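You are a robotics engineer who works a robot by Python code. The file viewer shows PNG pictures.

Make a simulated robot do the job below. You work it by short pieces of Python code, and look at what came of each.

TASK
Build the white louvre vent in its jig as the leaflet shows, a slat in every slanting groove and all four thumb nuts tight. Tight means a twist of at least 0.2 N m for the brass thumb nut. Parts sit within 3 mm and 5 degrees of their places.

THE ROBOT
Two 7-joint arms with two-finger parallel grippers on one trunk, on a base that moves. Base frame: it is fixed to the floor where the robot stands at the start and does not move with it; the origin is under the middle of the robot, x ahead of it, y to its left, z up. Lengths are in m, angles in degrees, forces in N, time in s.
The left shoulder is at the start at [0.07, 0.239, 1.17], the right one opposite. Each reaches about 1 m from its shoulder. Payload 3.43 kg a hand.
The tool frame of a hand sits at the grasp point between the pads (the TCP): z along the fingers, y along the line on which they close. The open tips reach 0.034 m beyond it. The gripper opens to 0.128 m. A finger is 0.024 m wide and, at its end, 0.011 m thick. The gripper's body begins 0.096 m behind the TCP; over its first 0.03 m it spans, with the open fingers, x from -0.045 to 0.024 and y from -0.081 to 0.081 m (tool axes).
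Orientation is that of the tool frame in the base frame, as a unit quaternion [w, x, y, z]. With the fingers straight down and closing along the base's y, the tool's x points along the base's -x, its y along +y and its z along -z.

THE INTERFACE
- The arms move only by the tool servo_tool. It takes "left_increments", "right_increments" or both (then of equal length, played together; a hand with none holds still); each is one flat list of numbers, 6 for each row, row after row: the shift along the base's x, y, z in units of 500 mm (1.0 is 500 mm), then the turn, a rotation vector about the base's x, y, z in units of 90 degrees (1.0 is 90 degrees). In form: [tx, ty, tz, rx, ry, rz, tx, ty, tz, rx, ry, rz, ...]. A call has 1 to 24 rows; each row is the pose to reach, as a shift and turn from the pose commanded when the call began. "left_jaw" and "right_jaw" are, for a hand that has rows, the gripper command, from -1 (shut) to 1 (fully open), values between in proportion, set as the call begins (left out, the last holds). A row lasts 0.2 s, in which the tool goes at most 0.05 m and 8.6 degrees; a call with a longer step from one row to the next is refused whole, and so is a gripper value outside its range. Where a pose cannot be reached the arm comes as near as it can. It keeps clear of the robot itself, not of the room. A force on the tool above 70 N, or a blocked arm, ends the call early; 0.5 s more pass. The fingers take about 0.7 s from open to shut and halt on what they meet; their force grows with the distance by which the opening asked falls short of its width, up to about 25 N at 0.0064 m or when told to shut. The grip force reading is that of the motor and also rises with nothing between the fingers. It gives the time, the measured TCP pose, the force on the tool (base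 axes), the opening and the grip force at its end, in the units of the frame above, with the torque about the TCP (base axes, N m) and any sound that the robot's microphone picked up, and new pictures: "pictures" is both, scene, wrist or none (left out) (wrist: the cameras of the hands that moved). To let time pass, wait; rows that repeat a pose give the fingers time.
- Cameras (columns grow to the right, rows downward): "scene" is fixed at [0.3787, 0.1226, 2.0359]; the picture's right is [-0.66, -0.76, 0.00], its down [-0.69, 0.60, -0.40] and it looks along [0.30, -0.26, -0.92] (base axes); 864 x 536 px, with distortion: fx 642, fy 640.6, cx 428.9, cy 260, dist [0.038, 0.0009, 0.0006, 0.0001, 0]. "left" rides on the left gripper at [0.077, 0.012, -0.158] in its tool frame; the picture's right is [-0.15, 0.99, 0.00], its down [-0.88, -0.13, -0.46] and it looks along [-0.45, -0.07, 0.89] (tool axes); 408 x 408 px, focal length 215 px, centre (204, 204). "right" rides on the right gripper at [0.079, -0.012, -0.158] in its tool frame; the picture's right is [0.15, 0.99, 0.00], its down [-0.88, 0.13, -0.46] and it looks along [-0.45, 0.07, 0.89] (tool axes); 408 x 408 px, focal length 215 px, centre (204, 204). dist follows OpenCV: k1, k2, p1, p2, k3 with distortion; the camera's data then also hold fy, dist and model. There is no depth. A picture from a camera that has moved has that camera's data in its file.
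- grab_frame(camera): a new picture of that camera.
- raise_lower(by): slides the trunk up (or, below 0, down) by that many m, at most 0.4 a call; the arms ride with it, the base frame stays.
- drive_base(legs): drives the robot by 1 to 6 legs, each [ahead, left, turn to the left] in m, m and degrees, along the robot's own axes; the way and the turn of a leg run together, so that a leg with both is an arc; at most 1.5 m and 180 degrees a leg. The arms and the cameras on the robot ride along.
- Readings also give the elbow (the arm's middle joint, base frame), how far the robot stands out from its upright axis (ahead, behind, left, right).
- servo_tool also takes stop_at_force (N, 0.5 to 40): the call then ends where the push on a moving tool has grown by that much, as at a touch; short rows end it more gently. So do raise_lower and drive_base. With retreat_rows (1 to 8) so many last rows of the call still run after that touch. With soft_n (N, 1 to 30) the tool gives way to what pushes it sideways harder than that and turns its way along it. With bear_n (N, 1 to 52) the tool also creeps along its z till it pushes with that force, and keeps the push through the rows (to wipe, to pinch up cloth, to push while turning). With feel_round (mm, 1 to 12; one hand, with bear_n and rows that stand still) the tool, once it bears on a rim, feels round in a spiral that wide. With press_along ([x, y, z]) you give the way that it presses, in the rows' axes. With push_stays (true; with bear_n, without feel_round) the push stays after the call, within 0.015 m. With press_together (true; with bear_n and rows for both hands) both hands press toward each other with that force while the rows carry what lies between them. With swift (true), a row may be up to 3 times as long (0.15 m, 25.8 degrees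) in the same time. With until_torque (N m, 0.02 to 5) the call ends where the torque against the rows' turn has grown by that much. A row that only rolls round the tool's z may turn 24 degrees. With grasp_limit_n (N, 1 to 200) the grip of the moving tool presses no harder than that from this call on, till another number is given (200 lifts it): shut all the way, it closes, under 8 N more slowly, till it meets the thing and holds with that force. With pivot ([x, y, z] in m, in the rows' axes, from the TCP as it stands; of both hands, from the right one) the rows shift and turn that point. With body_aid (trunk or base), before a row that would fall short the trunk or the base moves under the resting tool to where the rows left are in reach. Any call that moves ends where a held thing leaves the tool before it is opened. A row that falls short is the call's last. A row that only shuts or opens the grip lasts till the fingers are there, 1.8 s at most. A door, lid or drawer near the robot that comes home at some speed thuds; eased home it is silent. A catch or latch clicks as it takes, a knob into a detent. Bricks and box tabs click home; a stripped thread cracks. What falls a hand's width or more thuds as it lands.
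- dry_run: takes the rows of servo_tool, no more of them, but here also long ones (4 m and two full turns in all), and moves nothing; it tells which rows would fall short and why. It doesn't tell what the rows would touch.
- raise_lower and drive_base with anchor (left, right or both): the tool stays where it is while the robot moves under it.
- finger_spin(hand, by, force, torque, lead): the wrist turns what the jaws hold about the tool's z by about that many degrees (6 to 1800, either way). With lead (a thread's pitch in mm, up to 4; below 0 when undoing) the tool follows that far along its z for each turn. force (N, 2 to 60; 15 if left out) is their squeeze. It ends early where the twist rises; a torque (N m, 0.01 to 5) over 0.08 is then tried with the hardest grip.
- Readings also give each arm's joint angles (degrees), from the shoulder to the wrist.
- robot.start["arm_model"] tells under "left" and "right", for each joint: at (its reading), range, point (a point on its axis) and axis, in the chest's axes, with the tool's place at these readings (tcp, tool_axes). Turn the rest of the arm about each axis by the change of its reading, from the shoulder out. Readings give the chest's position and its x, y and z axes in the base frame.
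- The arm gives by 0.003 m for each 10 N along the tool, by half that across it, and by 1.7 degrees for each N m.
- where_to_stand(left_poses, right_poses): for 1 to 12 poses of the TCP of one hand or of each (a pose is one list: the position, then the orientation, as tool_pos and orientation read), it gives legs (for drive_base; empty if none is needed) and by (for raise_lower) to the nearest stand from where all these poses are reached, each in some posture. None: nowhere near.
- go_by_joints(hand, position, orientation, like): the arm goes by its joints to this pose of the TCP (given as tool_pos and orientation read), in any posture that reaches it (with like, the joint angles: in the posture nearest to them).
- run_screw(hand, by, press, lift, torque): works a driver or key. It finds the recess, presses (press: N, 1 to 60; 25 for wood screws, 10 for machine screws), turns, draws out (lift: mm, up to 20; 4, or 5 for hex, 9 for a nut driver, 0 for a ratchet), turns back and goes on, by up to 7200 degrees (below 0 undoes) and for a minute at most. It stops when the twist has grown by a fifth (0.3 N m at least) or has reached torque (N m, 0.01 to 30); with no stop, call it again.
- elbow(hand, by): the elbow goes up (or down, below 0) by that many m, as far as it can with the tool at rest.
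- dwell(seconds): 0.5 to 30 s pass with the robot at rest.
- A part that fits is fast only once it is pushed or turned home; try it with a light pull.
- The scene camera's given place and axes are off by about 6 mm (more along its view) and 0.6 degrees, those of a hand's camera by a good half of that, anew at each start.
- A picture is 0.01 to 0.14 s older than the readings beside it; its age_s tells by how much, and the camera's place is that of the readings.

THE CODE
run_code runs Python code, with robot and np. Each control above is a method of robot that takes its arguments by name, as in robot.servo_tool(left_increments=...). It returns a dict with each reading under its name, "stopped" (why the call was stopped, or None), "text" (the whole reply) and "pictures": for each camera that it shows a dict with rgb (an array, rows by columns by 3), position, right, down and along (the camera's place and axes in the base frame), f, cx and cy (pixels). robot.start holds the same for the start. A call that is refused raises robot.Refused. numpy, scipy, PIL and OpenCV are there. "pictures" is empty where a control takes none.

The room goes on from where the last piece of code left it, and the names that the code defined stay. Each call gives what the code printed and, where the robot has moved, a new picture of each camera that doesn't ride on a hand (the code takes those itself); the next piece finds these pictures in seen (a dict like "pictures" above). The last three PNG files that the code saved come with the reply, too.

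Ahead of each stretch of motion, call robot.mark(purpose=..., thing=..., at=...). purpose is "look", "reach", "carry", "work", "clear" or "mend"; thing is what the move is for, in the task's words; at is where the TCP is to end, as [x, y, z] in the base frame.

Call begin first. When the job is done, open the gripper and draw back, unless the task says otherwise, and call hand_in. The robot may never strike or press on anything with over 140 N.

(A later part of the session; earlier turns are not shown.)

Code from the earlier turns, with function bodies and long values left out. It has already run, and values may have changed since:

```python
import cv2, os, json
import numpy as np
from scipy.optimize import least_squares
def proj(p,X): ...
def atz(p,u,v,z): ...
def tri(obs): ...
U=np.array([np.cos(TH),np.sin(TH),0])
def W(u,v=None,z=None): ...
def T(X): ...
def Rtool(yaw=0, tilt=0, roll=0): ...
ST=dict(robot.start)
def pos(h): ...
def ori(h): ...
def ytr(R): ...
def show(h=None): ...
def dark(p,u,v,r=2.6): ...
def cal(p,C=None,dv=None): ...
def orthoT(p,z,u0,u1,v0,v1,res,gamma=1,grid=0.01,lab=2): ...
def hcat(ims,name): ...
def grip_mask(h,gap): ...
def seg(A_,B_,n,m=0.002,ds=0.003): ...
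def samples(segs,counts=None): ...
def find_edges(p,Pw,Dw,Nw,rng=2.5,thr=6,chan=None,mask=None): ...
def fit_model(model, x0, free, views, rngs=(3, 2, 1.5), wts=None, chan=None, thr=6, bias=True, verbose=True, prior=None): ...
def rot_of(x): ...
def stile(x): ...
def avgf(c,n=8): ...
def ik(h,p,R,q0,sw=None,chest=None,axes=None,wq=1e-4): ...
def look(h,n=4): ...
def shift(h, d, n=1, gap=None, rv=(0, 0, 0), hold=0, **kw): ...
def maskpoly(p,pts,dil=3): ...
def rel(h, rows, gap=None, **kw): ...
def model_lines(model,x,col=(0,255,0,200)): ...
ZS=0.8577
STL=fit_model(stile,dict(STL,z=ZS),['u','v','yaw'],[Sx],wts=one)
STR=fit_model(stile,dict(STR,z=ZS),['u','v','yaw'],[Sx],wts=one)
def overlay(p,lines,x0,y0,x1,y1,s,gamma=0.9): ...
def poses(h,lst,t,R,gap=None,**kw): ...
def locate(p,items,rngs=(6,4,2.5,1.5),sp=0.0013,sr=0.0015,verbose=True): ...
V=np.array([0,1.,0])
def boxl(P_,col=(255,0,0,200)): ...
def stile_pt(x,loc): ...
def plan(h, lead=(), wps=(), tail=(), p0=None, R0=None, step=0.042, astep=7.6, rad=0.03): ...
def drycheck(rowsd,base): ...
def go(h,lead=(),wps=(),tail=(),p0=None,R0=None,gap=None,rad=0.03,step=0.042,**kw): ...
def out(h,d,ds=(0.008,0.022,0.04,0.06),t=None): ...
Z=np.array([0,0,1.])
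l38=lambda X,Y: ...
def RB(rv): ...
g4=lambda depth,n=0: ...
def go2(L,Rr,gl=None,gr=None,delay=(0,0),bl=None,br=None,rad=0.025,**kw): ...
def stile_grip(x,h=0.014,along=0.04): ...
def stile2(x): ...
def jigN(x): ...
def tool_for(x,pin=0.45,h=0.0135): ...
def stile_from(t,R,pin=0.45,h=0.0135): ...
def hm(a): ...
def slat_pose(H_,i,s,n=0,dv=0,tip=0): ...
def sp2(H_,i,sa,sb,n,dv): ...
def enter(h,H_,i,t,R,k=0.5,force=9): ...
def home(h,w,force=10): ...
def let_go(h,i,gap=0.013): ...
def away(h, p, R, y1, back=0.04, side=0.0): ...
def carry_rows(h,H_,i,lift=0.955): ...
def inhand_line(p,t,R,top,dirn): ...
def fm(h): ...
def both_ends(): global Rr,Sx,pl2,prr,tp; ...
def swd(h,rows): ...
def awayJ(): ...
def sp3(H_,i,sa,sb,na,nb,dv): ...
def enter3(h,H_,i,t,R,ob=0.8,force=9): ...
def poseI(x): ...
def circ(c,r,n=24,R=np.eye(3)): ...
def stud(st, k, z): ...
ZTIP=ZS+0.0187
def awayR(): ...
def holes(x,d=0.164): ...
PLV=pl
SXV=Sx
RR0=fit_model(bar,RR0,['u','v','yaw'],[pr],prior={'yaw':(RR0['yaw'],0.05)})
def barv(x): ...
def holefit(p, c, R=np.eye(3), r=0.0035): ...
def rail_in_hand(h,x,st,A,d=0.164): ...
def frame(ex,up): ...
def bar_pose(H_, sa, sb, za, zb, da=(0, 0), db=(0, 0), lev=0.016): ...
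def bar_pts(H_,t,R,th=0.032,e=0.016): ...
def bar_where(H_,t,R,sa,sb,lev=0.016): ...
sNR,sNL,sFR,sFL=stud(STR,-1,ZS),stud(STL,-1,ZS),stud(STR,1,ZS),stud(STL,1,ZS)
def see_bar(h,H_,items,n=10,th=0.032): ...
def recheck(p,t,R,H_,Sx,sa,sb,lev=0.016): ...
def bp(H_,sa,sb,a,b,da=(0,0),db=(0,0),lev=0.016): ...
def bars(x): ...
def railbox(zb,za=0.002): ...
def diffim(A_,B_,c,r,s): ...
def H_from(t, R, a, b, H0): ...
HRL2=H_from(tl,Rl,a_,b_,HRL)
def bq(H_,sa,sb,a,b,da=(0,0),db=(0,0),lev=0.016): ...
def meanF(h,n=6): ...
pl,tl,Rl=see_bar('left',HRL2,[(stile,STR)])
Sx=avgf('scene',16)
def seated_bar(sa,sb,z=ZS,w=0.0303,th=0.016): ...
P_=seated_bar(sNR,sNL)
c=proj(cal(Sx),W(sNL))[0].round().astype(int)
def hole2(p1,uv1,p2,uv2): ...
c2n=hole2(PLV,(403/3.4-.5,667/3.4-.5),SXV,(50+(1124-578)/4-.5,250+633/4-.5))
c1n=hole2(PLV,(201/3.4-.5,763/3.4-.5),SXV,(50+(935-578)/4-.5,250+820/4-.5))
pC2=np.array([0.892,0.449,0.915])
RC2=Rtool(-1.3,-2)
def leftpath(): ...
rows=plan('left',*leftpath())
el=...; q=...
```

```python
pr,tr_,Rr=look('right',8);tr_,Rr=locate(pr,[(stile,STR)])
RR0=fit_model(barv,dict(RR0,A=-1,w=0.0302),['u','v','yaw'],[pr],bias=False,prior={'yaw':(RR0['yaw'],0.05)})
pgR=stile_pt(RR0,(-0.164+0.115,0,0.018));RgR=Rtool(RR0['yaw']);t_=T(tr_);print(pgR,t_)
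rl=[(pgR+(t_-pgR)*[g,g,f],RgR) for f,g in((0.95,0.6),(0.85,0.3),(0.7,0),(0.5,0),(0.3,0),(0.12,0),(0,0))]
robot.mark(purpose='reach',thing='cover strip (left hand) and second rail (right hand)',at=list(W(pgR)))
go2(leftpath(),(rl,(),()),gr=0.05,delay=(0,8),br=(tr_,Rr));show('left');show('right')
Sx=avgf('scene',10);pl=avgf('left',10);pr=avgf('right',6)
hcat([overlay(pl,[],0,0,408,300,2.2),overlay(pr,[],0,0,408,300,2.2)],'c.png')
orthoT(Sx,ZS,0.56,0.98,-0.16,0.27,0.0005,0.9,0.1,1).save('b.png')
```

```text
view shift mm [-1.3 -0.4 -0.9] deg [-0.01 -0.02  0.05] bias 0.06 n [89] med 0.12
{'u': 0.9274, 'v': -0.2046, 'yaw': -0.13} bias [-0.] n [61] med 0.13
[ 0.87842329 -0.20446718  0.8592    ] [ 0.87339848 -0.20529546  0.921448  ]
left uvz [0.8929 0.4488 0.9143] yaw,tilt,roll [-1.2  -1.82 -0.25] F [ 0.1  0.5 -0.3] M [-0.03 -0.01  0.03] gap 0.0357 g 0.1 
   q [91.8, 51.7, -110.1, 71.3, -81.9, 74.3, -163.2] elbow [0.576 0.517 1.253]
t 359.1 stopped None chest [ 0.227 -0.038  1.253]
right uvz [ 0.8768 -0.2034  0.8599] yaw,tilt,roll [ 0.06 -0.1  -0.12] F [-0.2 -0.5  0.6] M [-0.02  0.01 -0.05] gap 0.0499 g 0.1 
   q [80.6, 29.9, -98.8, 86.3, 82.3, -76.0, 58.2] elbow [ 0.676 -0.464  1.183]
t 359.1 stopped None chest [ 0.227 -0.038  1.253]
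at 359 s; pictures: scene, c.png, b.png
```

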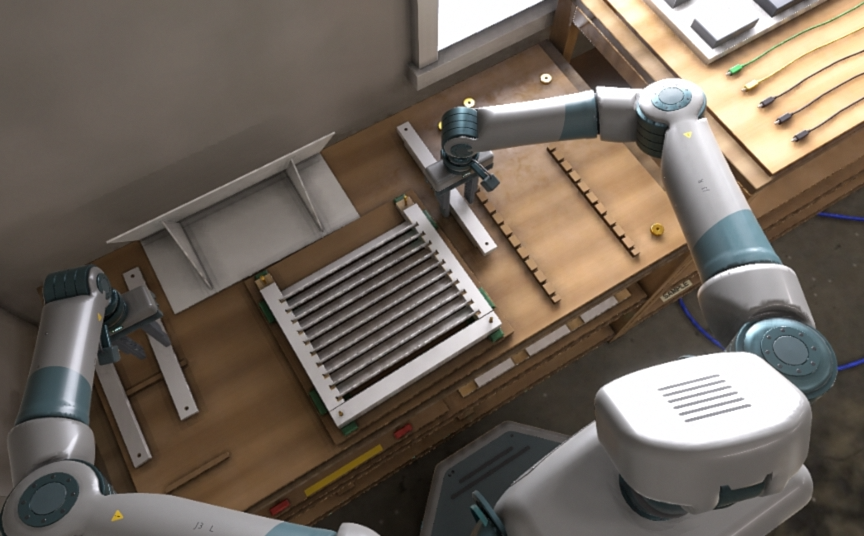

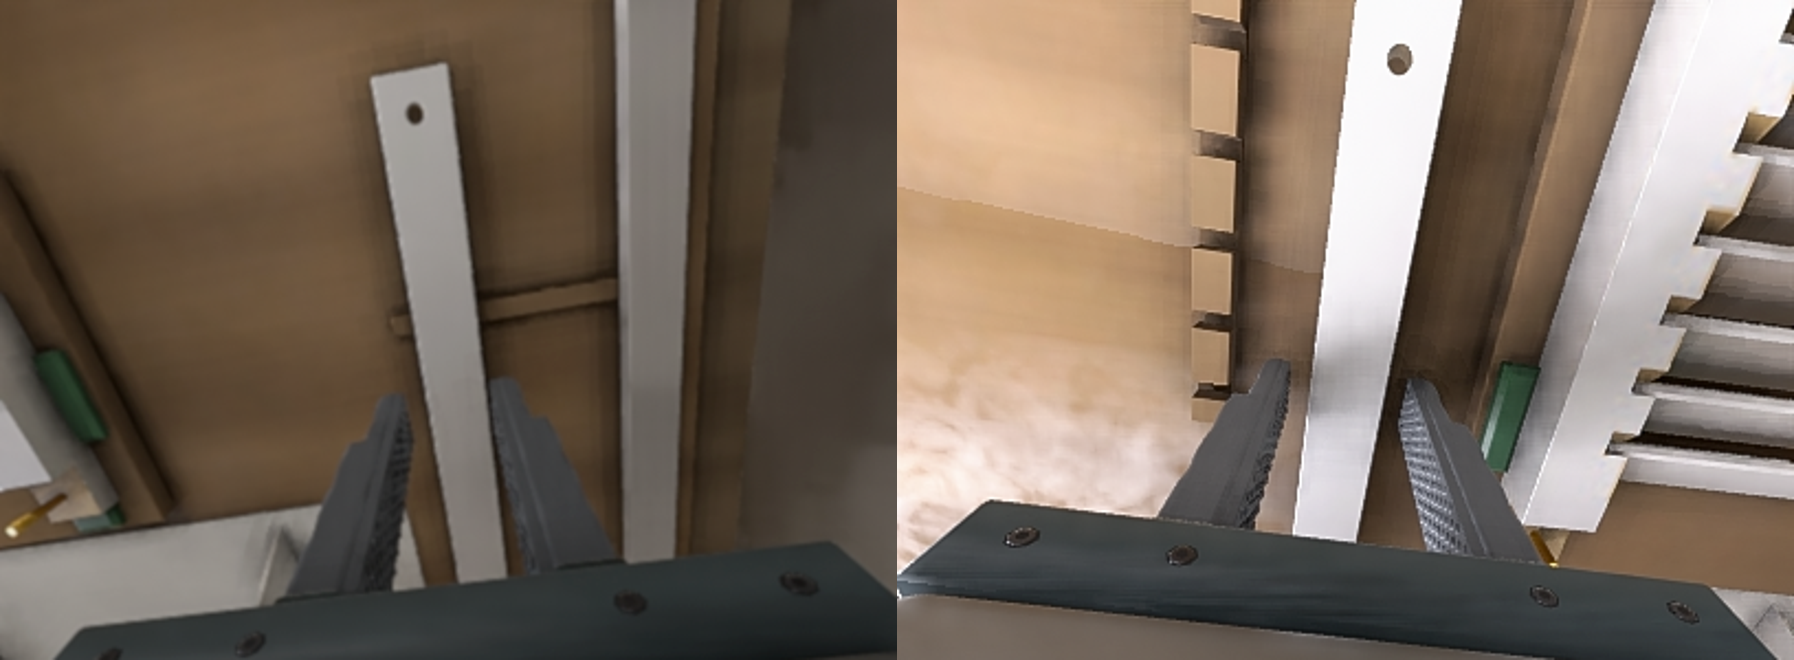

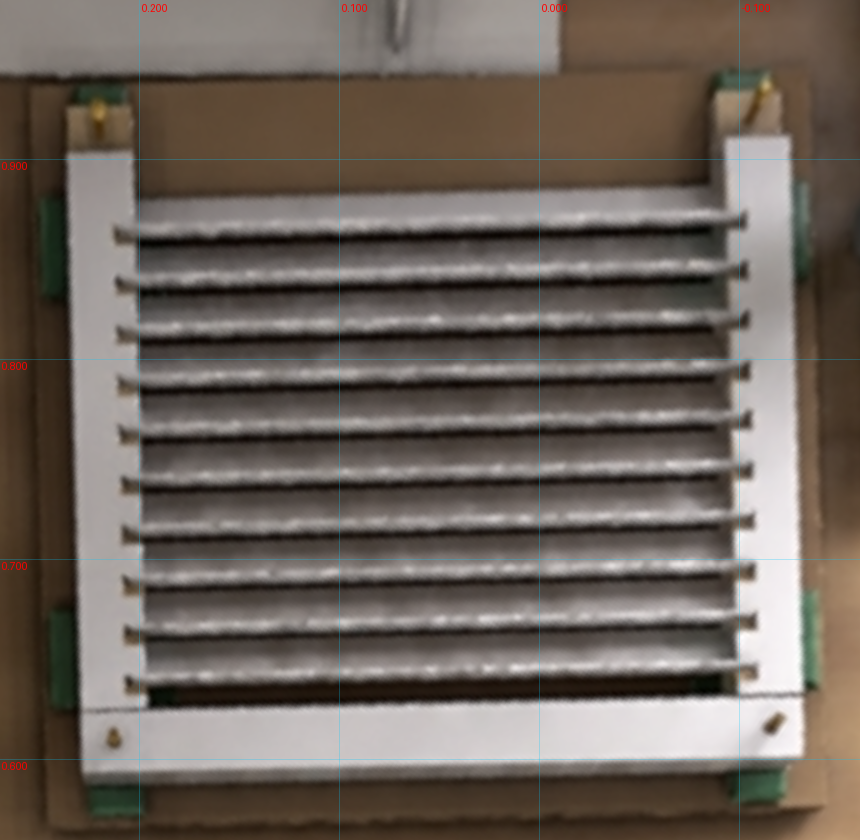

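```python
PLV2=pl;SXV2=Sx
shift('right',(0,0,0),gap=0);show('right')
def rail_in_hand(h,x,st,A,d=0.164):
    p,t,R=look(h,10);m0=p['mask'].copy();p['mask']=m0|maskpoly(p,np.array([stile_pt(x,(a,b,0)) for a in(-.18,.18) for b in(-.017,.017)]),2);t,R=locate(p,[(stile,st)]);p['mask']=m0;print(T(t),ytr(R))
    x=fit_model(barv,dict(x,A=A),['v','yaw','w'],[p],rngs=(4,2.5,1.5),bias=False)
    c,r,m=holefit(p,stile_pt(x,(A*d,0,0)));print('hole',c.round(4),r,m,'model',stile_pt(x,(A*d,0,0)).round(4))
    ex=rot_of(x)[:,0]*A;H_=dict(A=(W(c)-t)@R,B=(W(c-2*d*ex)-t)@R,up=W(rot_of(x)[:,2])@R,pic=p,w=x['w'],x=x);print('A',H_['A'].round(4),'B',H_['B'].round(4),'up',H_['up'].round(4))
    overlay(p,model_lines(barv,x)+[(circ(c,r),(255,0,0,200))],110,0,300,220,4.5).save('c.png');return H_
HRR=rail_in_hand('right',dict(RR0,w=0.030),STR,-1,0.16415)
```

```text
right uvz [ 0.877  -0.2031  0.8599] yaw,tilt,roll [-0.17 -0.1  -0.12] F [ 0.1 -1.3  0.3] M [-0.01 -0.05 -0.03] gap 0.0298 g 24.9 
   q [80.6, 29.8, -98.8, 86.3, 82.2, -76.1, 58.4] elbow [ 0.676 -0.464  1.183]
t 360.1 stopped None chest [ 0.228 -0.039  1.253]
view shift mm [-0.6 -1.  -0.6] deg [-0.02 -0.03  0.08] bias 0.07 n [81] med 0.11
[ 0.87697171 -0.20356804  0.85952398] [-0.1   0.07 -0.24]
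{'v': -0.2037, 'yaw': -0.27, 'w': 0.0299} bias [0.] n [47] med 0.1
hole [ 0.7631 -0.203   0.8412] 0.003768180788085503 0.04704558535391932 model [ 0.7633 -0.203   0.8412]
A [0.1138 0.0005 0.0182] B [-0.2145 -0.0005  0.0186] up [-0.0012 -0.0042 -1.    ]
at 360 s; pictures: scene, c.png
```

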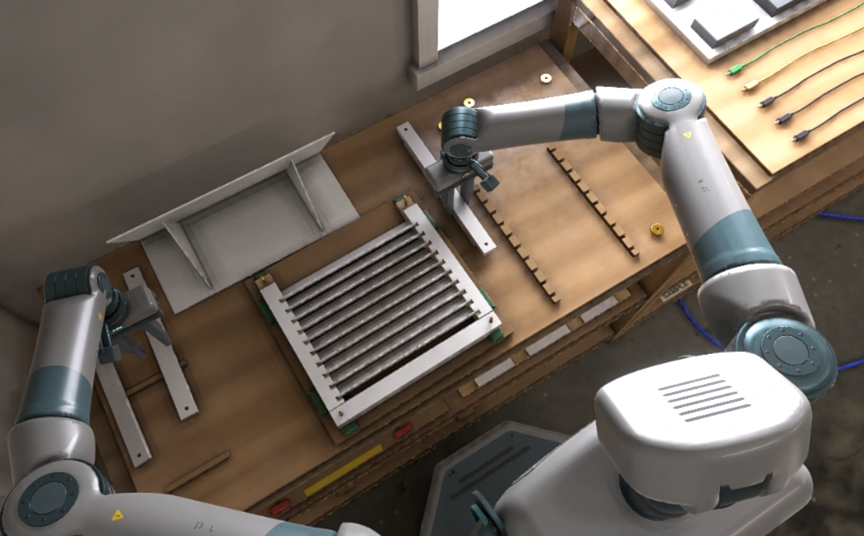

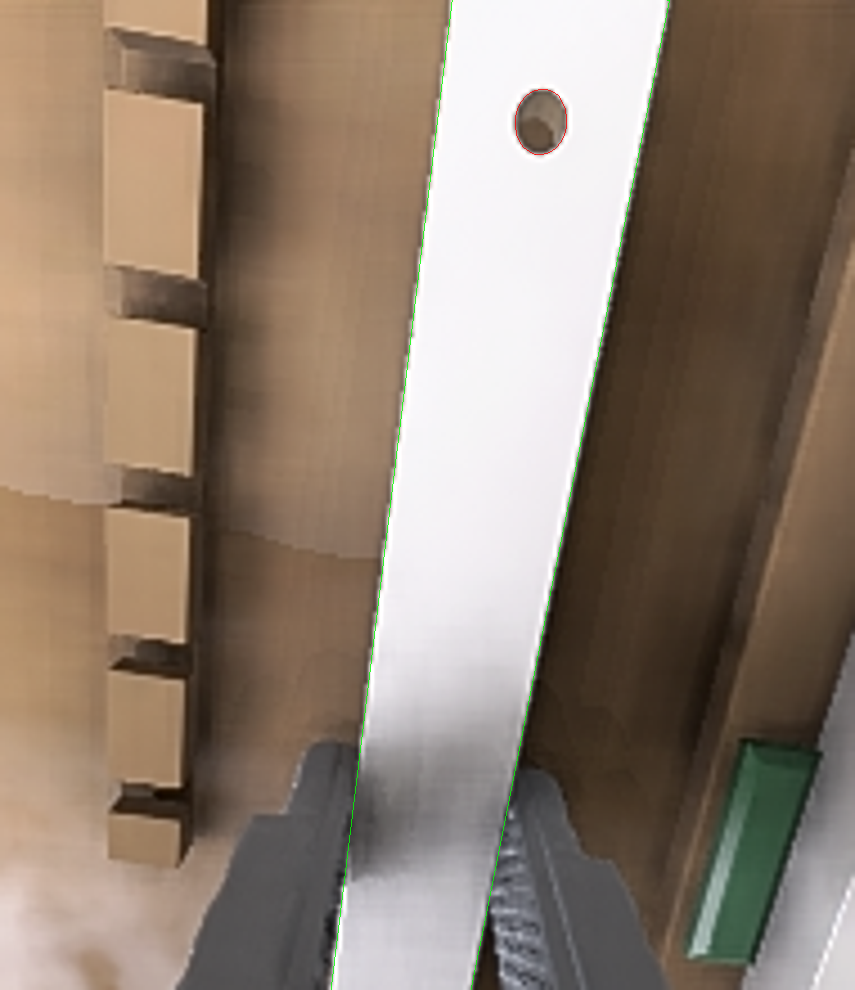

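```python
p,R=bp(HRR,sFR,sFL,11,15);print(p,ytr(R))
t_=T(pos('right'));lead=out('right',Z,(0.008,0.024,0.048,0.072))
w=[(t_+[-0.006,0,0.092],Rtool(2)),(np.array([0.825,-0.195,0.955]),Rtool(30)),(np.array([0.805,-0.155,0.955]),Rtool(55)),(np.array([0.845,-0.08,0.955]),Rtool(77)),(p+[-0.016,-0.012,0.030],Rtool(91)),(p+[-0.002,0,0.016],R)]
tail=[(p+[0,0,0.006],R),(p,R)]
rows=plan('right',lead,w,tail,rad=0.02);print(len(rows))
for p_,R_ in rows:
    P_=bar_pts(HRR,p_,R_);k=P_[:,0].argmax();body=T(p_+np.array([[x,y,-0.11] for x in(-0.045,0.024) for y in(-0.068,0.068)])@R_.T)
    print(T(p_).round(3),'far corner',P_[k].round(3),'low',P_[:,2].min().round(3),'body u',body[:,0].max().round(3))
drycheck({'right':rows},{'right':(pos('right'),ori('right'))})
```

```text
[0.92384351 0.0051552  0.92310674] [91.48  0.23  0.77]
20
[ 0.877 -0.203  0.868] far corner [ 1.107 -0.189  0.849] low 0.817 body u 0.922
[ 0.877 -0.203  0.884] far corner [ 1.107 -0.189  0.865] low 0.833 body u 0.922
[ 0.877 -0.203  0.908] far corner [ 1.107 -0.189  0.889] low 0.857 body u 0.922
[ 0.877 -0.203  0.932] far corner [ 1.107 -0.189  0.913] low 0.881 body u 0.922
[ 0.865 -0.202  0.952] far corner [ 1.096 -0.194  0.934] low 0.902 body u 0.916
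[ 0.852 -0.2    0.953] far corner [ 1.08  -0.162  0.934] low 0.902 body u 0.912
[ 0.84  -0.198  0.954] far corner [ 1.061 -0.13   0.935] low 0.903 body u 0.906
[ 0.829 -0.195  0.955] far corner [ 1.04  -0.102  0.936] low 0.904 body u 0.9
[ 0.821 -0.187  0.955] far corner [ 1.018 -0.066  0.936] low 0.904 body u 0.897
[ 0.815 -0.175  0.955] far corner [ 0.994 -0.029  0.936] low 0.904 body u 0.894
[ 0.809 -0.162  0.955] far corner [0.968 0.005 0.936] low 0.904 body u 0.89
[ 0.81  -0.145  0.955] far corner [0.946 0.042 0.936] low 0.904 body u 0.892
[ 0.824 -0.119  0.955] far corner [0.934 0.084 0.936] low 0.904 body u 0.905
[ 0.838 -0.094  0.955] far corner [0.92  0.122 0.936] low 0.904 body u 0.916
[ 0.855 -0.068  0.955] far corner [0.914 0.155 0.936] low 0.904 body u 0.93
[ 0.882 -0.037  0.954] far corner [0.917 0.192 0.935] low 0.903 body u 0.954
[ 0.909 -0.007  0.949] far corner [ 0.925 -0.136  0.93 ] low 0.898 body u 0.977
[0.922 0.005 0.939] far corner [ 0.94  -0.124  0.919] low 0.887 body u 0.99
[0.924 0.005 0.929] far corner [ 0.942 -0.124  0.909] low 0.877 body u 0.992
[0.924 0.005 0.923] far corner [ 0.942 -0.124  0.903] low 0.871 body u 0.992
at 360 s; pictures: scene
```

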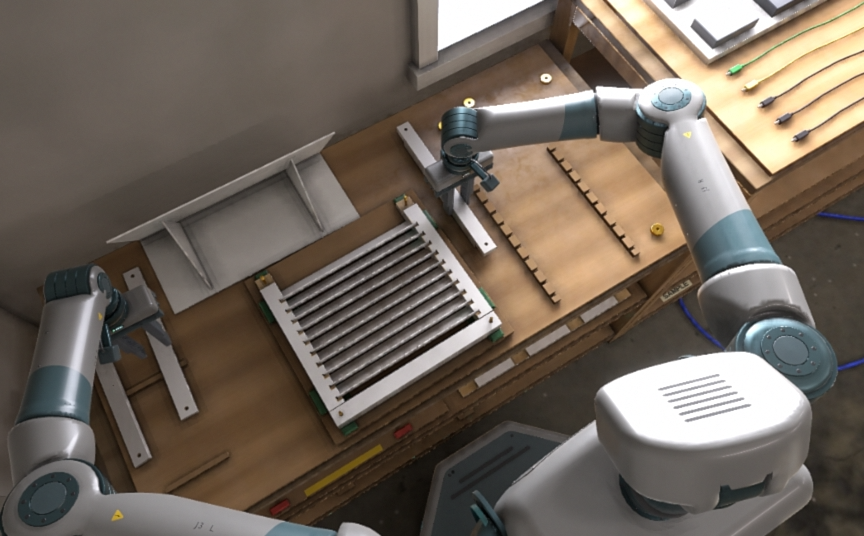

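```python
robot.mark(purpose='carry',thing='second rail',at=list(W(p-[0,0,0.046])))
go('right',lead,w,tail,rad=0.02);show('right')
pr,tr_,Rr=see_bar('right',HRR,[(stile,STR)]);bar_where(HRR,tr_,Rr,sFR,sFL)
Sx=avgf('scene',16);recheck(pr,tr_,Rr,HRR,Sx,sFR,sFL);pl=avgf('left',10)
P_=bar_pts(HRR,tr_,Rr)
hcat([overlay(pr,boxl(P_)+model_lines(stile,STR)+[(circ(T(tr_+Rr@HRR['A']),0.0037),(255,0,0,200))],120,0,360,240,3),overlay(Sx,boxl(P_),240,150,450,310,4.2),overlay(pl,boxl(P_)+model_lines(stile2,STL),0,160,70,280,6)],'c.png')
```

```text
right uvz [0.9265 0.0046 0.9225] yaw,tilt,roll [91.1   0.39  1.01] F [-0.5  0.2 -2.2] M [-0.09 -0.01 -0.02] gap 0.0298 g 25.4 
   q [84.4, 3.2, -95.6, 61.4, 87.8, -81.0, -32.3] elbow [ 0.715 -0.27   1.212]
t 364.8 stopped None chest [ 0.228 -0.036  1.254]
view shift mm [-0.8 -1.2  0.3] deg [-0.03 -0.02  0.06] bias -0.03 n [63] med 0.13
[0.92685606 0.00445502 0.92260522] [91.18  0.4   0.86]
  hole A: dU 2.5 dV -0.7, mouth over tip 10.3, top over stile 45.0  hole B: dU 4.2 dV -1.1, mouth over tip 14.8, top over stile 49.5  roll -0.18
hand cam: hole A off model (U,V) mm -0.06 -0.14 r 0.00379 0.04339431866222463
scene: hole A off model (U,V) mm [ 0.67 -0.31]
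scene: hole B off model (U,V) mm [ 0.63 -0.24]
at 365 s; pictures: scene
```

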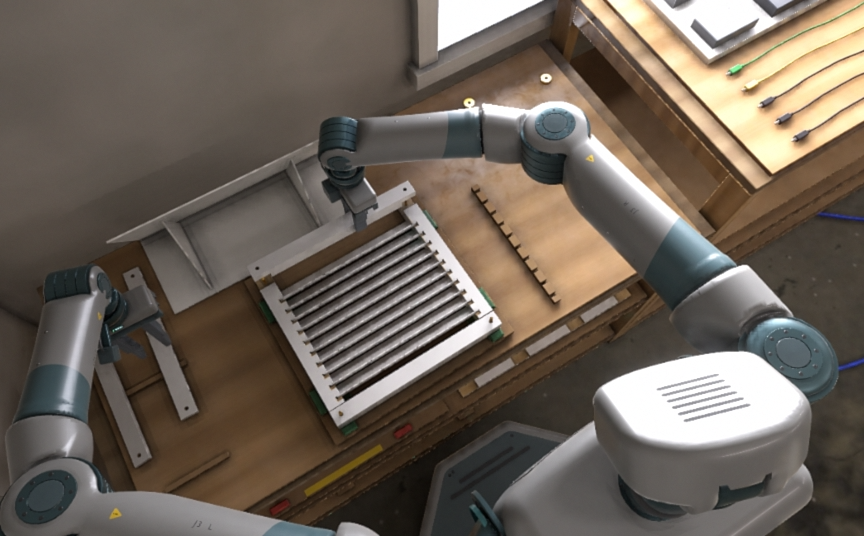

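```python
for S_ in(SXV,SXV2):
    for st in(STL,STR):
        x=fit_model(stile,st,['u','v','yaw'],[S_],verbose=False);print([((stud(x,k,ZS)-stud(st,k,ZS))[:2]*1e3).round(2) for k in(1,-1)])
def studl(s): return [(circ([s[0],s[1],z],r),(255,0,255,200)) for z,r in((ZS-0.016,0.0027),(ZTIP,0.002))]
hcat([overlay(pr,boxl(P_)+model_lines(stile,STR)+[(circ(T(tr_+Rr@HRR['A']),0.0037),(255,0,0,200))],120,0,360,240,3),overlay(pl,boxl(P_)+model_lines(stile2,STL)+studl(sFL),0,170,70,280,7)],'d.png')
```

```text
[array([0.11, 0.03]), array([ 0.12, -0.44])]
[array([ 0.65, -0.04]), array([ 0.66, -0.47])]
[array([0.09, 0.07]), array([ 0.1 , -0.48])]
[array([ 0.99, -0.13]), array([ 0.99, -0.2 ])]
at 365 s; pictures: d.png
```

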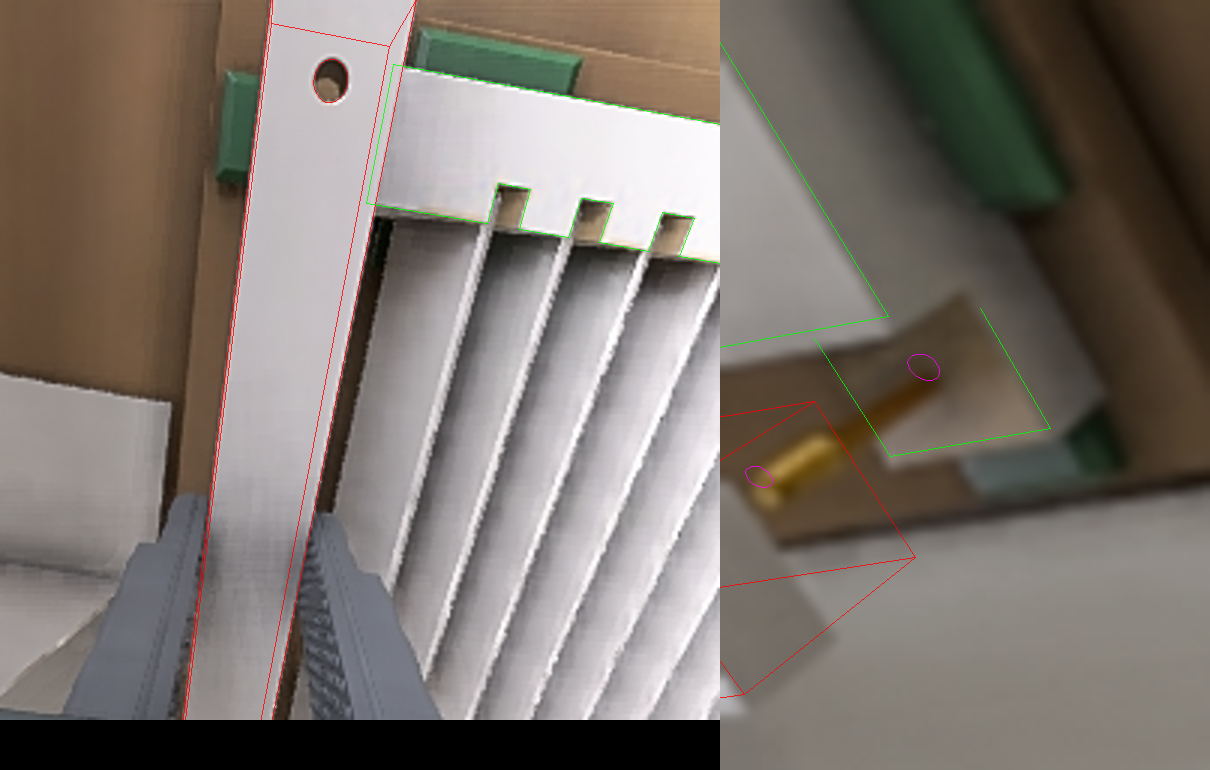

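```python
robot.mark(purpose='work',thing='second rail onto its studs',at=list(W(bq(HRR,sFR,sFL,0,0)[0])))
poses('right',[bp(HRR,sFR,sFL,a,b,(0.3,0.2),(-0.3,0)) for a,b in((8,12.5),(5.5,10),(3.2,7.5),(1.2,5.5),(-1,3.5),(-3.5,1.5),(-5.5,-1),(-7,-4.5),(-8.5,-9),(-8.5,-9))],tr_,Rr,stop_at_force=4);show('right');print(T(ST['right_mean force']))
pr,tr_,Rr=see_bar('right',HRR,[(stile,STR)]);bar_where(HRR,tr_,Rr,sFR,sFL);Sx=avgf('scene',16);recheck(pr,tr_,Rr,HRR,Sx,sFR,sFL)
P_=bar_pts(HRR,tr_,Rr);c=proj(cal(Sx),W(sFL))[0].round().astype(int);pl=avgf('left',8)
hcat([overlay(pr,[(circ(T(tr_+Rr@HRR['A']),0.0037),(255,0,0,200))],190,0,270,80,8),overlay(Sx,boxl(P_),c[0]-25,c[1]-25,c[0]+25,c[1]+25,13),overlay(pl,[],0,190,60,280,7,0.8)],'c.png')
```

```text
right uvz [0.9226 0.0064 0.9022] yaw,tilt,roll [91.51 -0.   -0.  ] F [ 2.1 -0.2 -1.8] M [-0.03 -0.04 -0.42] gap 0.0298 g 25.1 
   q [82.8, 2.4, -96.2, 60.5, 86.6, -80.5, -32.6] elbow [ 0.718 -0.263  1.197]
t 367.7 stopped None chest [ 0.228 -0.036  1.254]
[ 0.32418331 -0.47212835 -0.07      ]
view shift mm [-0.8 -1.   0.1] deg [-0.03 -0.04  0.12] bias -0.14 n [57] med 0.11
[0.92360016 0.00578582 0.9022367 ] [91.54  0.08  0.11]
  hole A: dU -0.2 dV 0.2, mouth over tip -8.6, top over stile 26.1  hole B: dU -0.6 dV -0.1, mouth over tip -8.3, top over stile 26.4  roll 0.16
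hand cam: hole A off model (U,V) mm -0.07 -0.16 r 0.00377 0.043865672377602305
scene: hole A off model (U,V) mm [ 0.44 -0.26]
scene: hole B off model (U,V) mm [ 0.2  -0.52]
at 368 s; pictures: scene, c.png
```

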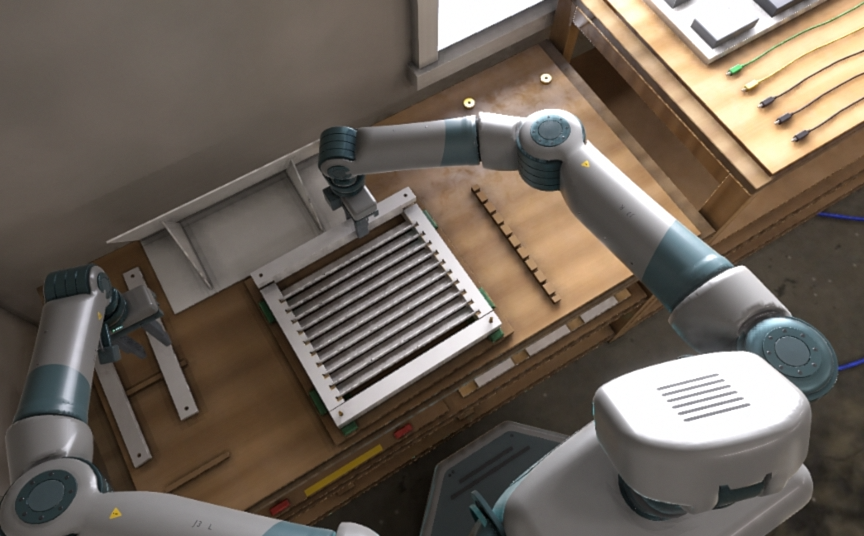

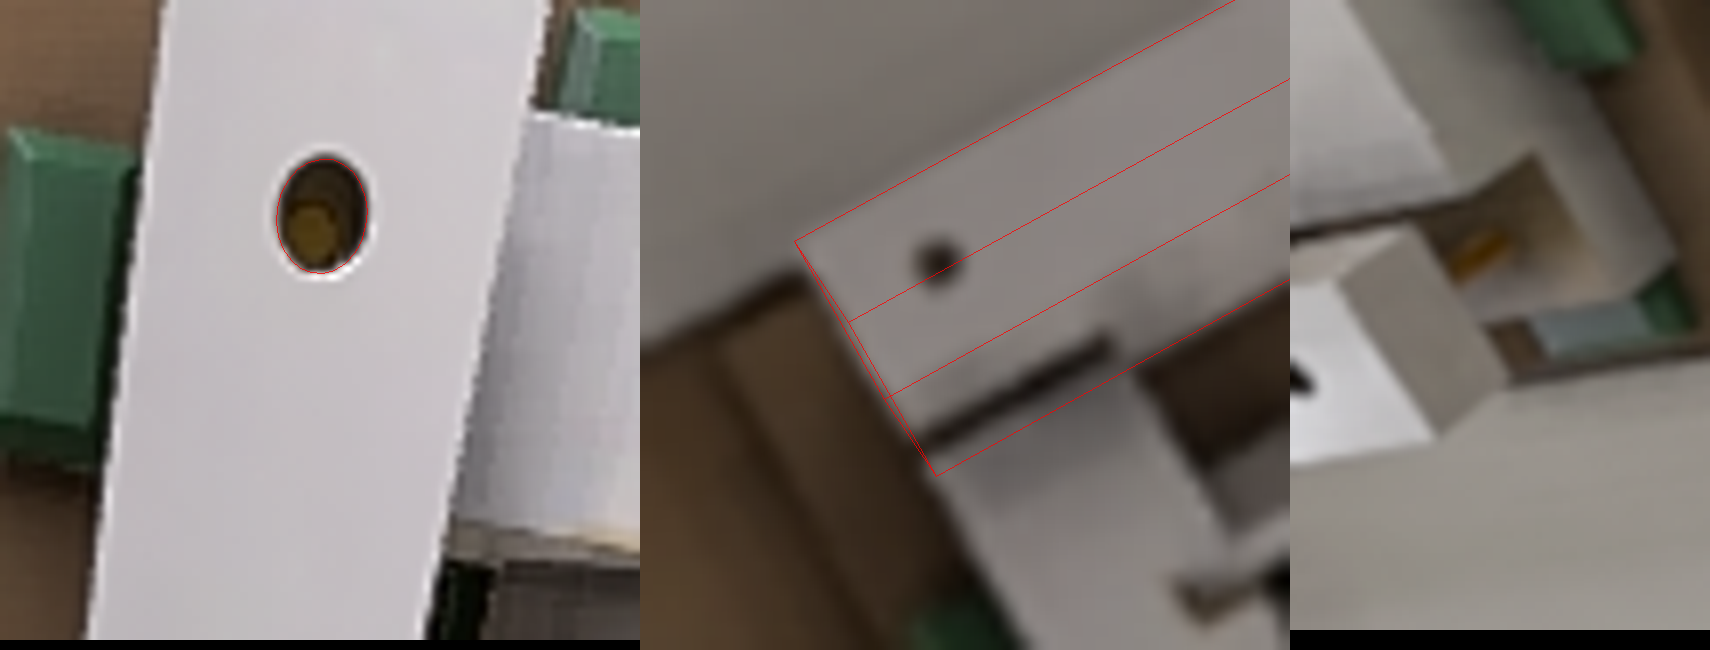

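```python
def lead_rows(H_,lst,base=np.zeros(3),rv=np.zeros(3),ax=None):
    # lst: (drop of A, drop of B) in mm; rotation about the holes' mid depth
    xa=H_['A'][0];Lh=np.linalg.norm(H_['A']-H_['B']);e=T(ori(HAND)@((H_['B']-H_['A'])/Lh));axis=np.cross(Z,e);rows=[]
    for a,b in lst:
        th=(b-a)/1e3/Lh;rows.append((base+np.array([0,0,-a/1e3-th*xa])+e*th*(H_['A'][2]+H_.get('mid',0.008)),rv+np.degrees(th)*axis))
    return rows
HAND='right'
rows=lead_rows(HRR,[(0,0.5),(1.5,3.5),(4,7.5),(7,11),(10,14),(13,17),(13,17),(13,17)],base=0.0008*U+0.0002*V,rv=np.array([0,0,-0.62]));print(rows[-1])
rel('right',rows,stop_at_force=4);show('right');print(T(ST['right_mean force']))
pr,tr_,Rr=see_bar('right',HRR,[(stile,STR)]);bar_where(HRR,tr_,Rr,sFR,sFL);Sx=avgf('scene',16);recheck(pr,tr_,Rr,HRR,Sx,sFR,sFL)
P_=bar_pts(HRR,tr_,Rr);c=proj(cal(Sx),W(sFL))[0].round().astype(int);pl=avgf('left',8)
hcat([overlay(pr,[(circ(T(tr_+Rr@HRR['A']),0.0037),(255,0,0,200))],190,0,270,80,8),overlay(Sx,boxl(P_),c[0]-25,c[1]-25,c[0]+25,c[1]+25,13),overlay(pl,[],0,190,60,280,7,0.8)],'d.png')
```

```text
(array([ 0.00078766,  0.00053759, -0.01438747]), array([-0.69789927, -0.01631903, -0.62      ]))
right uvz [0.9242 0.007  0.887 ] yaw,tilt,roll [91.35 -0.26 -0.68] F [ 1.3  0.  -2.1] M [-0.1  -0.03 -0.01] gap 0.0298 g 25.5 
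   q [81.7, 1.4, -96.6, 58.6, 86.0, -80.4, -33.3] elbow [ 0.715 -0.256  1.188]
t 369.4 stopped None chest [ 0.228 -0.036  1.254]
[ 0.95545678 -0.07001667 -1.75      ]
view shift mm [-0.3 -0.6  1.1] deg [-0.03 -0.05 -0.01] bias -0.07 n [52] med 0.12
[0.92390469 0.00681747 0.88935228] [91.44 -0.18 -0.68]
  hole A: dU -0.2 dV 0.8, mouth over tip -19.9, top over stile 14.8  hole B: dU -0.0 dV 0.4, mouth over tip -24.1, top over stile 10.6  roll 0.44
hand cam: hole A off model (U,V) mm -0.07 -0.22 r 0.00387 0.05753349996628389
scene: hole A off model (U,V) mm [-0.57  0.42]
scene: hole B off model (U,V) mm [3.32 1.52]
at 369 s; pictures: scene, d.png
```

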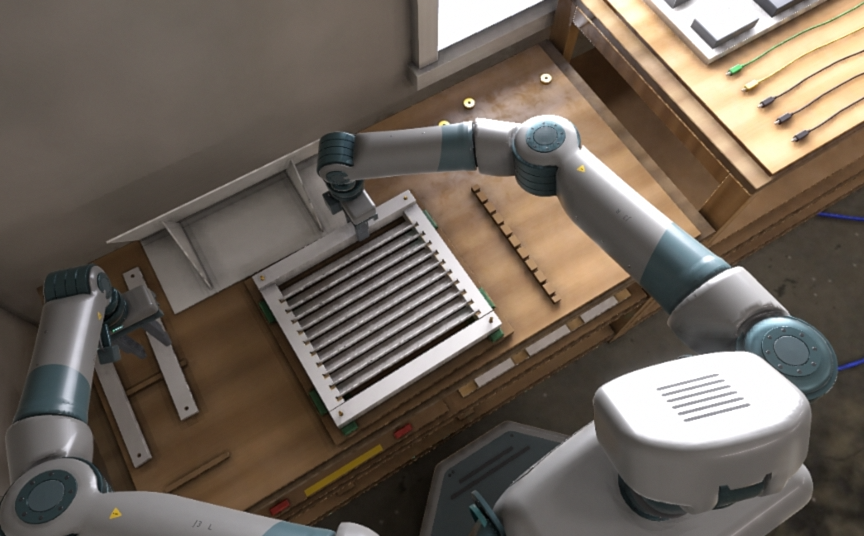

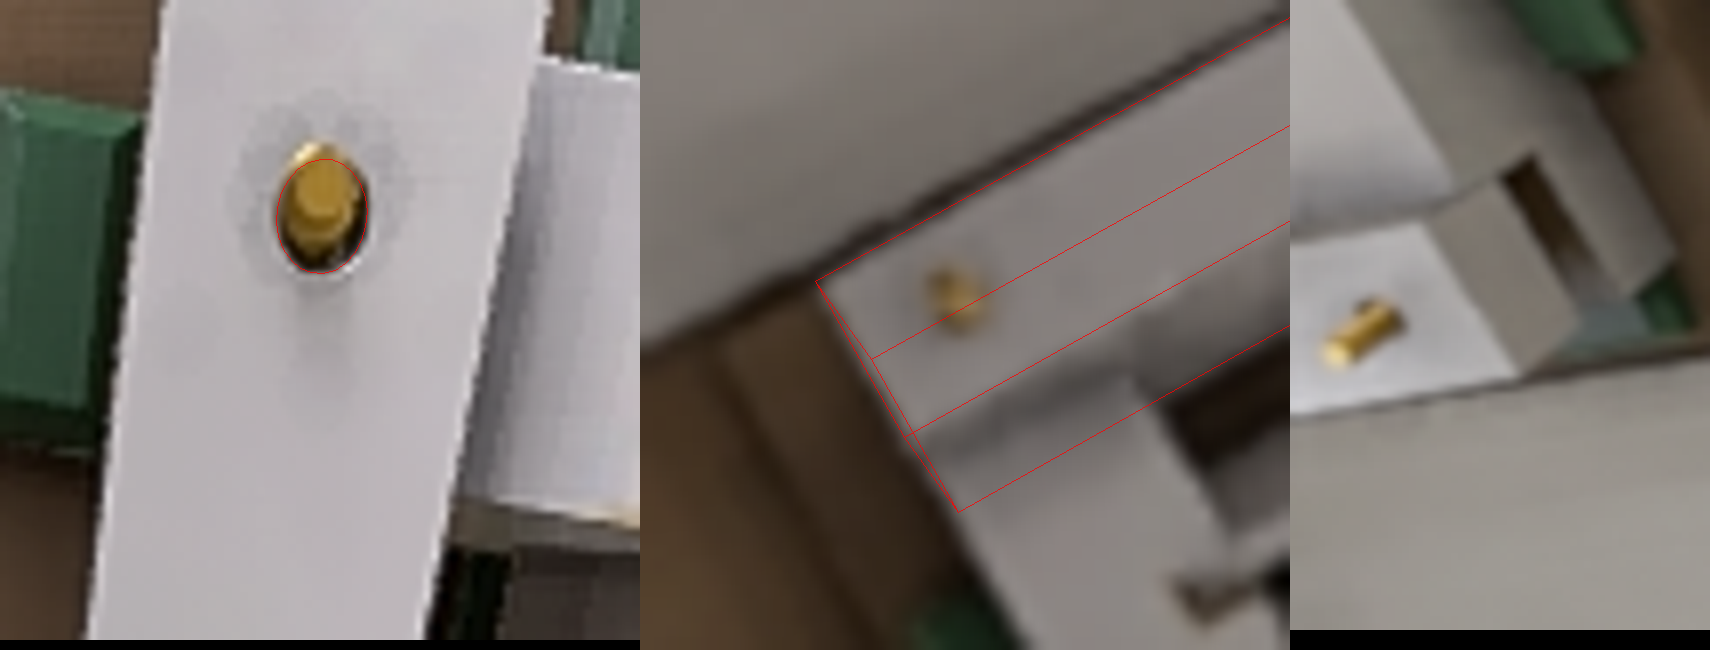

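```python
rel('right',lead_rows(HRR,[(2.5,2),(6,4.5),(9.5,7),(12,9),(14,10.5),(15.5,12),(16.8,13.3)],base=0.0002*U-0.0002*V),stop_at_force=9);show('right')
pr,tr_,Rr=see_bar('right',HRR,[(stile,STR)]);bar_where(HRR,tr_,Rr,sFR,sFL);Sx=avgf('scene',12);pl=avgf('left',8)
P_=seated_bar(sFR,sFL)
hcat([overlay(pr,boxl(P_)+model_lines(stile,STR),170,0,330,160,4),overlay(Sx,boxl(P_),c[0]-25,c[1]-25,c[0]+25,c[1]+25,13),overlay(pl,[],0,190,60,280,7,0.8)],'c.png')
```

```text
right uvz [0.9227 0.007  0.8758] yaw,tilt,roll [91.42  0.02 -0.16] F [0.9 1.  4.3] M [ 0.13 -0.05  0.05] gap 0.0298 g 24.3 
   q [80.6, 1.6, -96.5, 58.3, 85.1, -79.1, -33.5] elbow [ 0.713 -0.256  1.182]
t 371.0 stopped None chest [ 0.227 -0.037  1.254]
view shift mm [-0.4 -0.4  0.7] deg [-0.02 -0.    0.12] bias -0.01 n [44] med 0.11
[0.92400532 0.00657967 0.87729596] [91.37  0.09 -0.04]
  hole A: dU -0.1 dV 0.9, mouth over tip -33.2, top over stile 1.5  hole B: dU 0.5 dV 0.6, mouth over tip -33.8, top over stile 0.9  roll 0.15
at 371 s; pictures: scene, c.png
```

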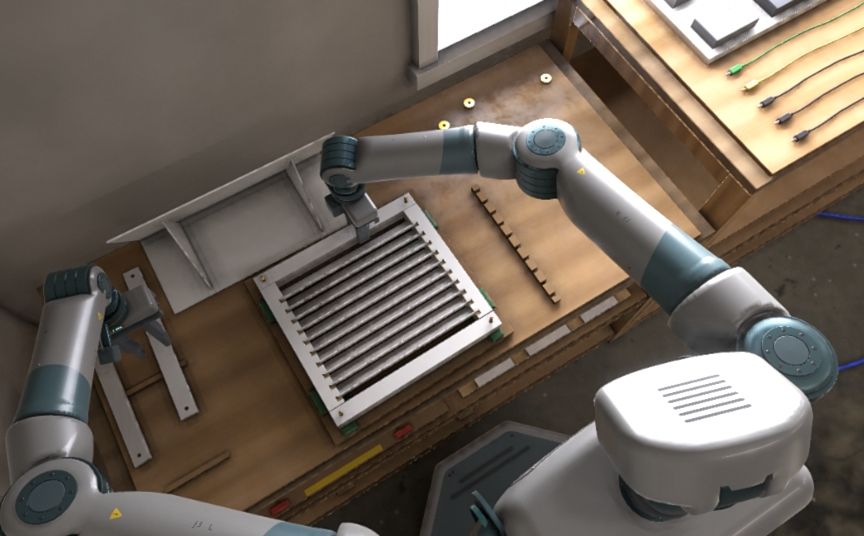

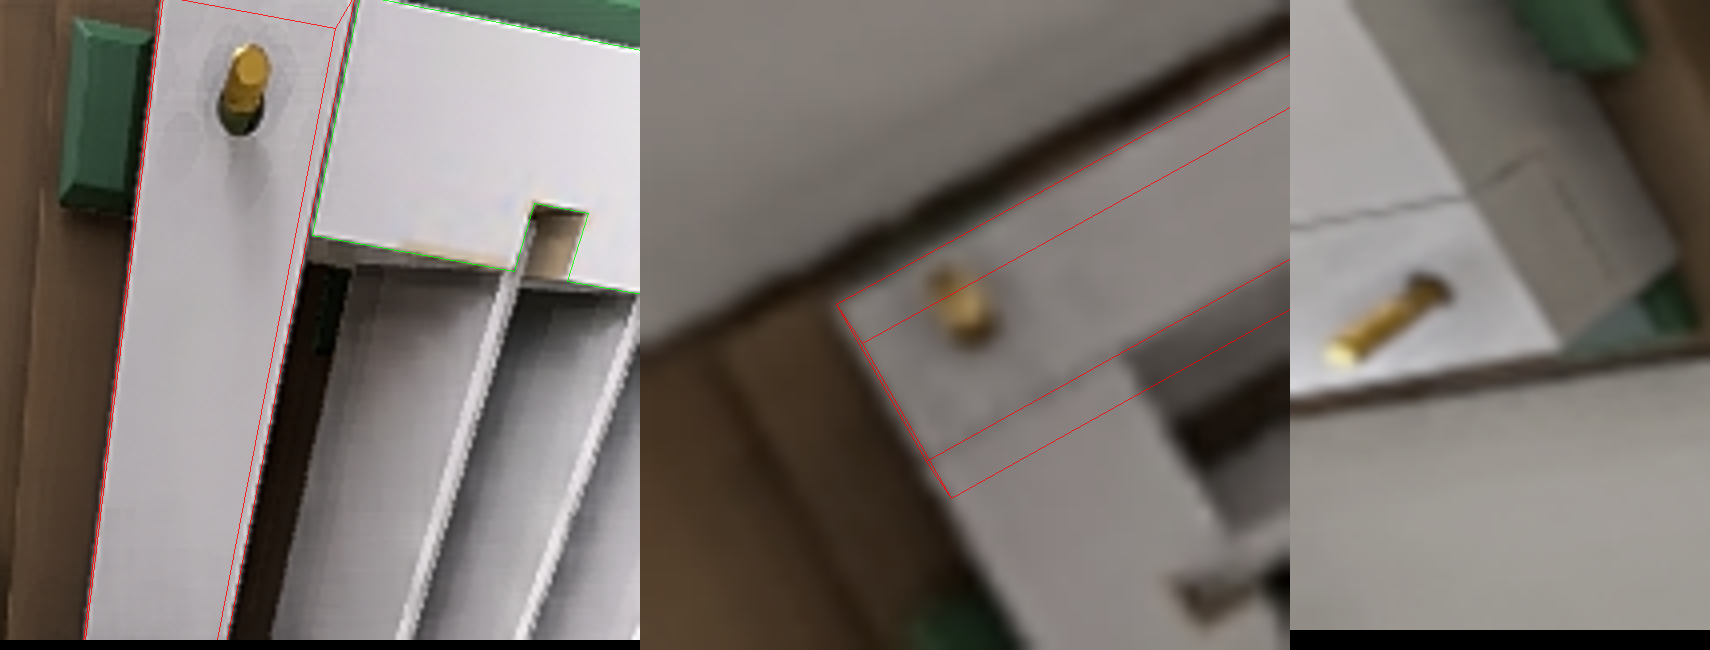

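```python
PLV2=avgf('left',16);SXV2=avgf('scene',16)
def cbox(x):
    L,w,t=x['L']/2,x['w']/2,x['t'];return np.array([stile_pt(x,(a,b,c)) for a in(L,-L) for c in(0,-t) for b in(w,-w)])
def csil(x,p):
    # silhouette edges of the strip as seen from picture p
    L,w,t=x['L']/2,x['w']/2,x['t'];c=(T(cal(p)['position'])-np.array([x['u'],x['v'],x['z']]))@rot_of(x);sg=[]
    for k in(1,-1):
        z=-t if k*c[1]>w else 0;sg.append(seg((-L,k*w,z),(L,k*w,z),(0,k,0),0.004,0.005))
        z=-t if k*c[0]>L else 0;sg.append(seg((k*L,-w,z),(k*L,w,z),(k,0,0),0.004,0.003))
    return sg
def fit_strips(xs,free,views,dvv=(),rngs=(4,3,2,1.5),extra=None,prior=None):
    xs=[dict(x) for x in xs];S_=[[samples(csil(x,p)) for p in views] for x in xs];dv=[np.array(p.get('dv') if p.get('dv') is not None else np.zeros(6)) for p in views]
    shared=[k for k in('L','w','t') if k in free];own=[k for k in free if k not in shared]
    def unpack(a):
        ys=[];n=len(shared)
        for x in xs:y=dict(x);y.update(zip(shared,a));y.update(zip(own,a[n:n+len(own)]));n+=len(own);ys.append(y)
        d=list(dv)
        for i in dvv:d[i]=a[n:n+6];n+=6
        return ys,d,a[n:]
    wp=lambda x,s:(W(np.array([x['u'],x['v'],x['z']])+s[0]@rot_of(x).T),W(s[1]@rot_of(x).T),W(s[2]@rot_of(x).T))
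    a0=np.r_[[xs[0][k] for k in shared],[x[k] for x in xs for k in own],np.concatenate([dv[i] for i in dvv]+[[]]),np.zeros(len(views))]
    sc=np.r_[[1e-3]*len(shared),[0.2 if k in('yaw','pitch','roll') else 1e-3 for x in xs for k in own],[1e-3]*6*len(dvv),[0.3]*len(views)]
    for rng in rngs:
        ys,d,b=unpack(a0)
        for i in dvv:views[i]['dv']=d[i]
        cnt=[[samples(csil(x,p))[3] for p in views] for x in ys];sm=lambda x,p,c:samples(csil(x,p),c)
        E=[[find_edges(p,*wp(x,sm(x,p,c)),rng,6,None) for p,c in zip(views,cs)] for x,cs in zip(ys,cnt)]
        def f(a):
            ys,d,b=unpack(a);r=[]
            for x,Es,cs in zip(ys,E,cnt):
                for i,(p,(e,n,ok,gm),c) in enumerate(zip(views,Es,cs)):
                    r.append((((e-proj(cal(p,None,d[i]),wp(x,sm(x,p,c))[0]))*n).sum(1)-b[i])[ok]/0.2)
            for i in dvv:r+=[d[i][:3]/0.0015,d[i][3:]/0.0015]
            if extra:r.append(extra(ys,[cal(p,None,k) for p,k in zip(views,d)]))
            return np.r_[np.concatenate(r),b/0.1,[(y[k]-m)/s for y in ys for k,(m,s) in (prior or {}).items()]]
        s=least_squares(f,a0,loss='cauchy',f_scale=1.5,x_scale=sc,max_nfev=25);a0=s.x
    ys,d,b=unpack(a0)
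    for i in dvv:views[i]['dv']=d[i];print('dv',(T(d[i][:3])*1e3).round(1))
    for y in ys:print({k:round(float(v),4) for k,v in y.items()})
    print('bias',b.round(2),[[int(e[2].sum()) for e in Es] for Es in E],np.median(np.abs(s.fun))*0.2);return ys
C2=dict(u=0.9297,v=0.4482,z=0.8225,yaw=-1.4,pitch=1.85,roll=0,L=0.342,w=0.032,t=0.007)
C1=dict(u=0.898,v=0.5577,z=0.8205,yaw=0,pitch=0,roll=-13,L=0.342,w=0.032,t=0.007)
PLV['mask']=grip_mask('left',0.0132);PLV2['dv']=np.r_[W([0.002,0,-0.001]),0,0,0]
def smask(p,polys):
    m=np.zeros(p['rgb'].shape[:2],np.uint8)
    for k in polys:cv2.fillPoly(m,[np.array(k)],1)
    p['mask']=m>0
smask(SXV,[[(0,536),(20,470),(148,280),(190,255),(250,300),(245,360),(175,375),(110,480),(90,536)]])
smask(SXV2,[[(0,536),(0,470),(40,265),(110,262),(128,285),(150,282),(168,315),(172,345),(148,360),(100,372),(100,536)]])
hcat([overlay(PLV,boxl(cbox(C1))+boxl(cbox(C2)),0,0,170,290,3.2,0.8),overlay(PLV2,boxl(cbox(C1))+boxl(cbox(C2)),150,0,340,290,3.2,0.8),overlay(SXV,boxl(cbox(C1))+boxl(cbox(C2)),60,250,220,490,3.8,0.8)],'c.png')
```

```text
at 371 s; pictures: c.png
```

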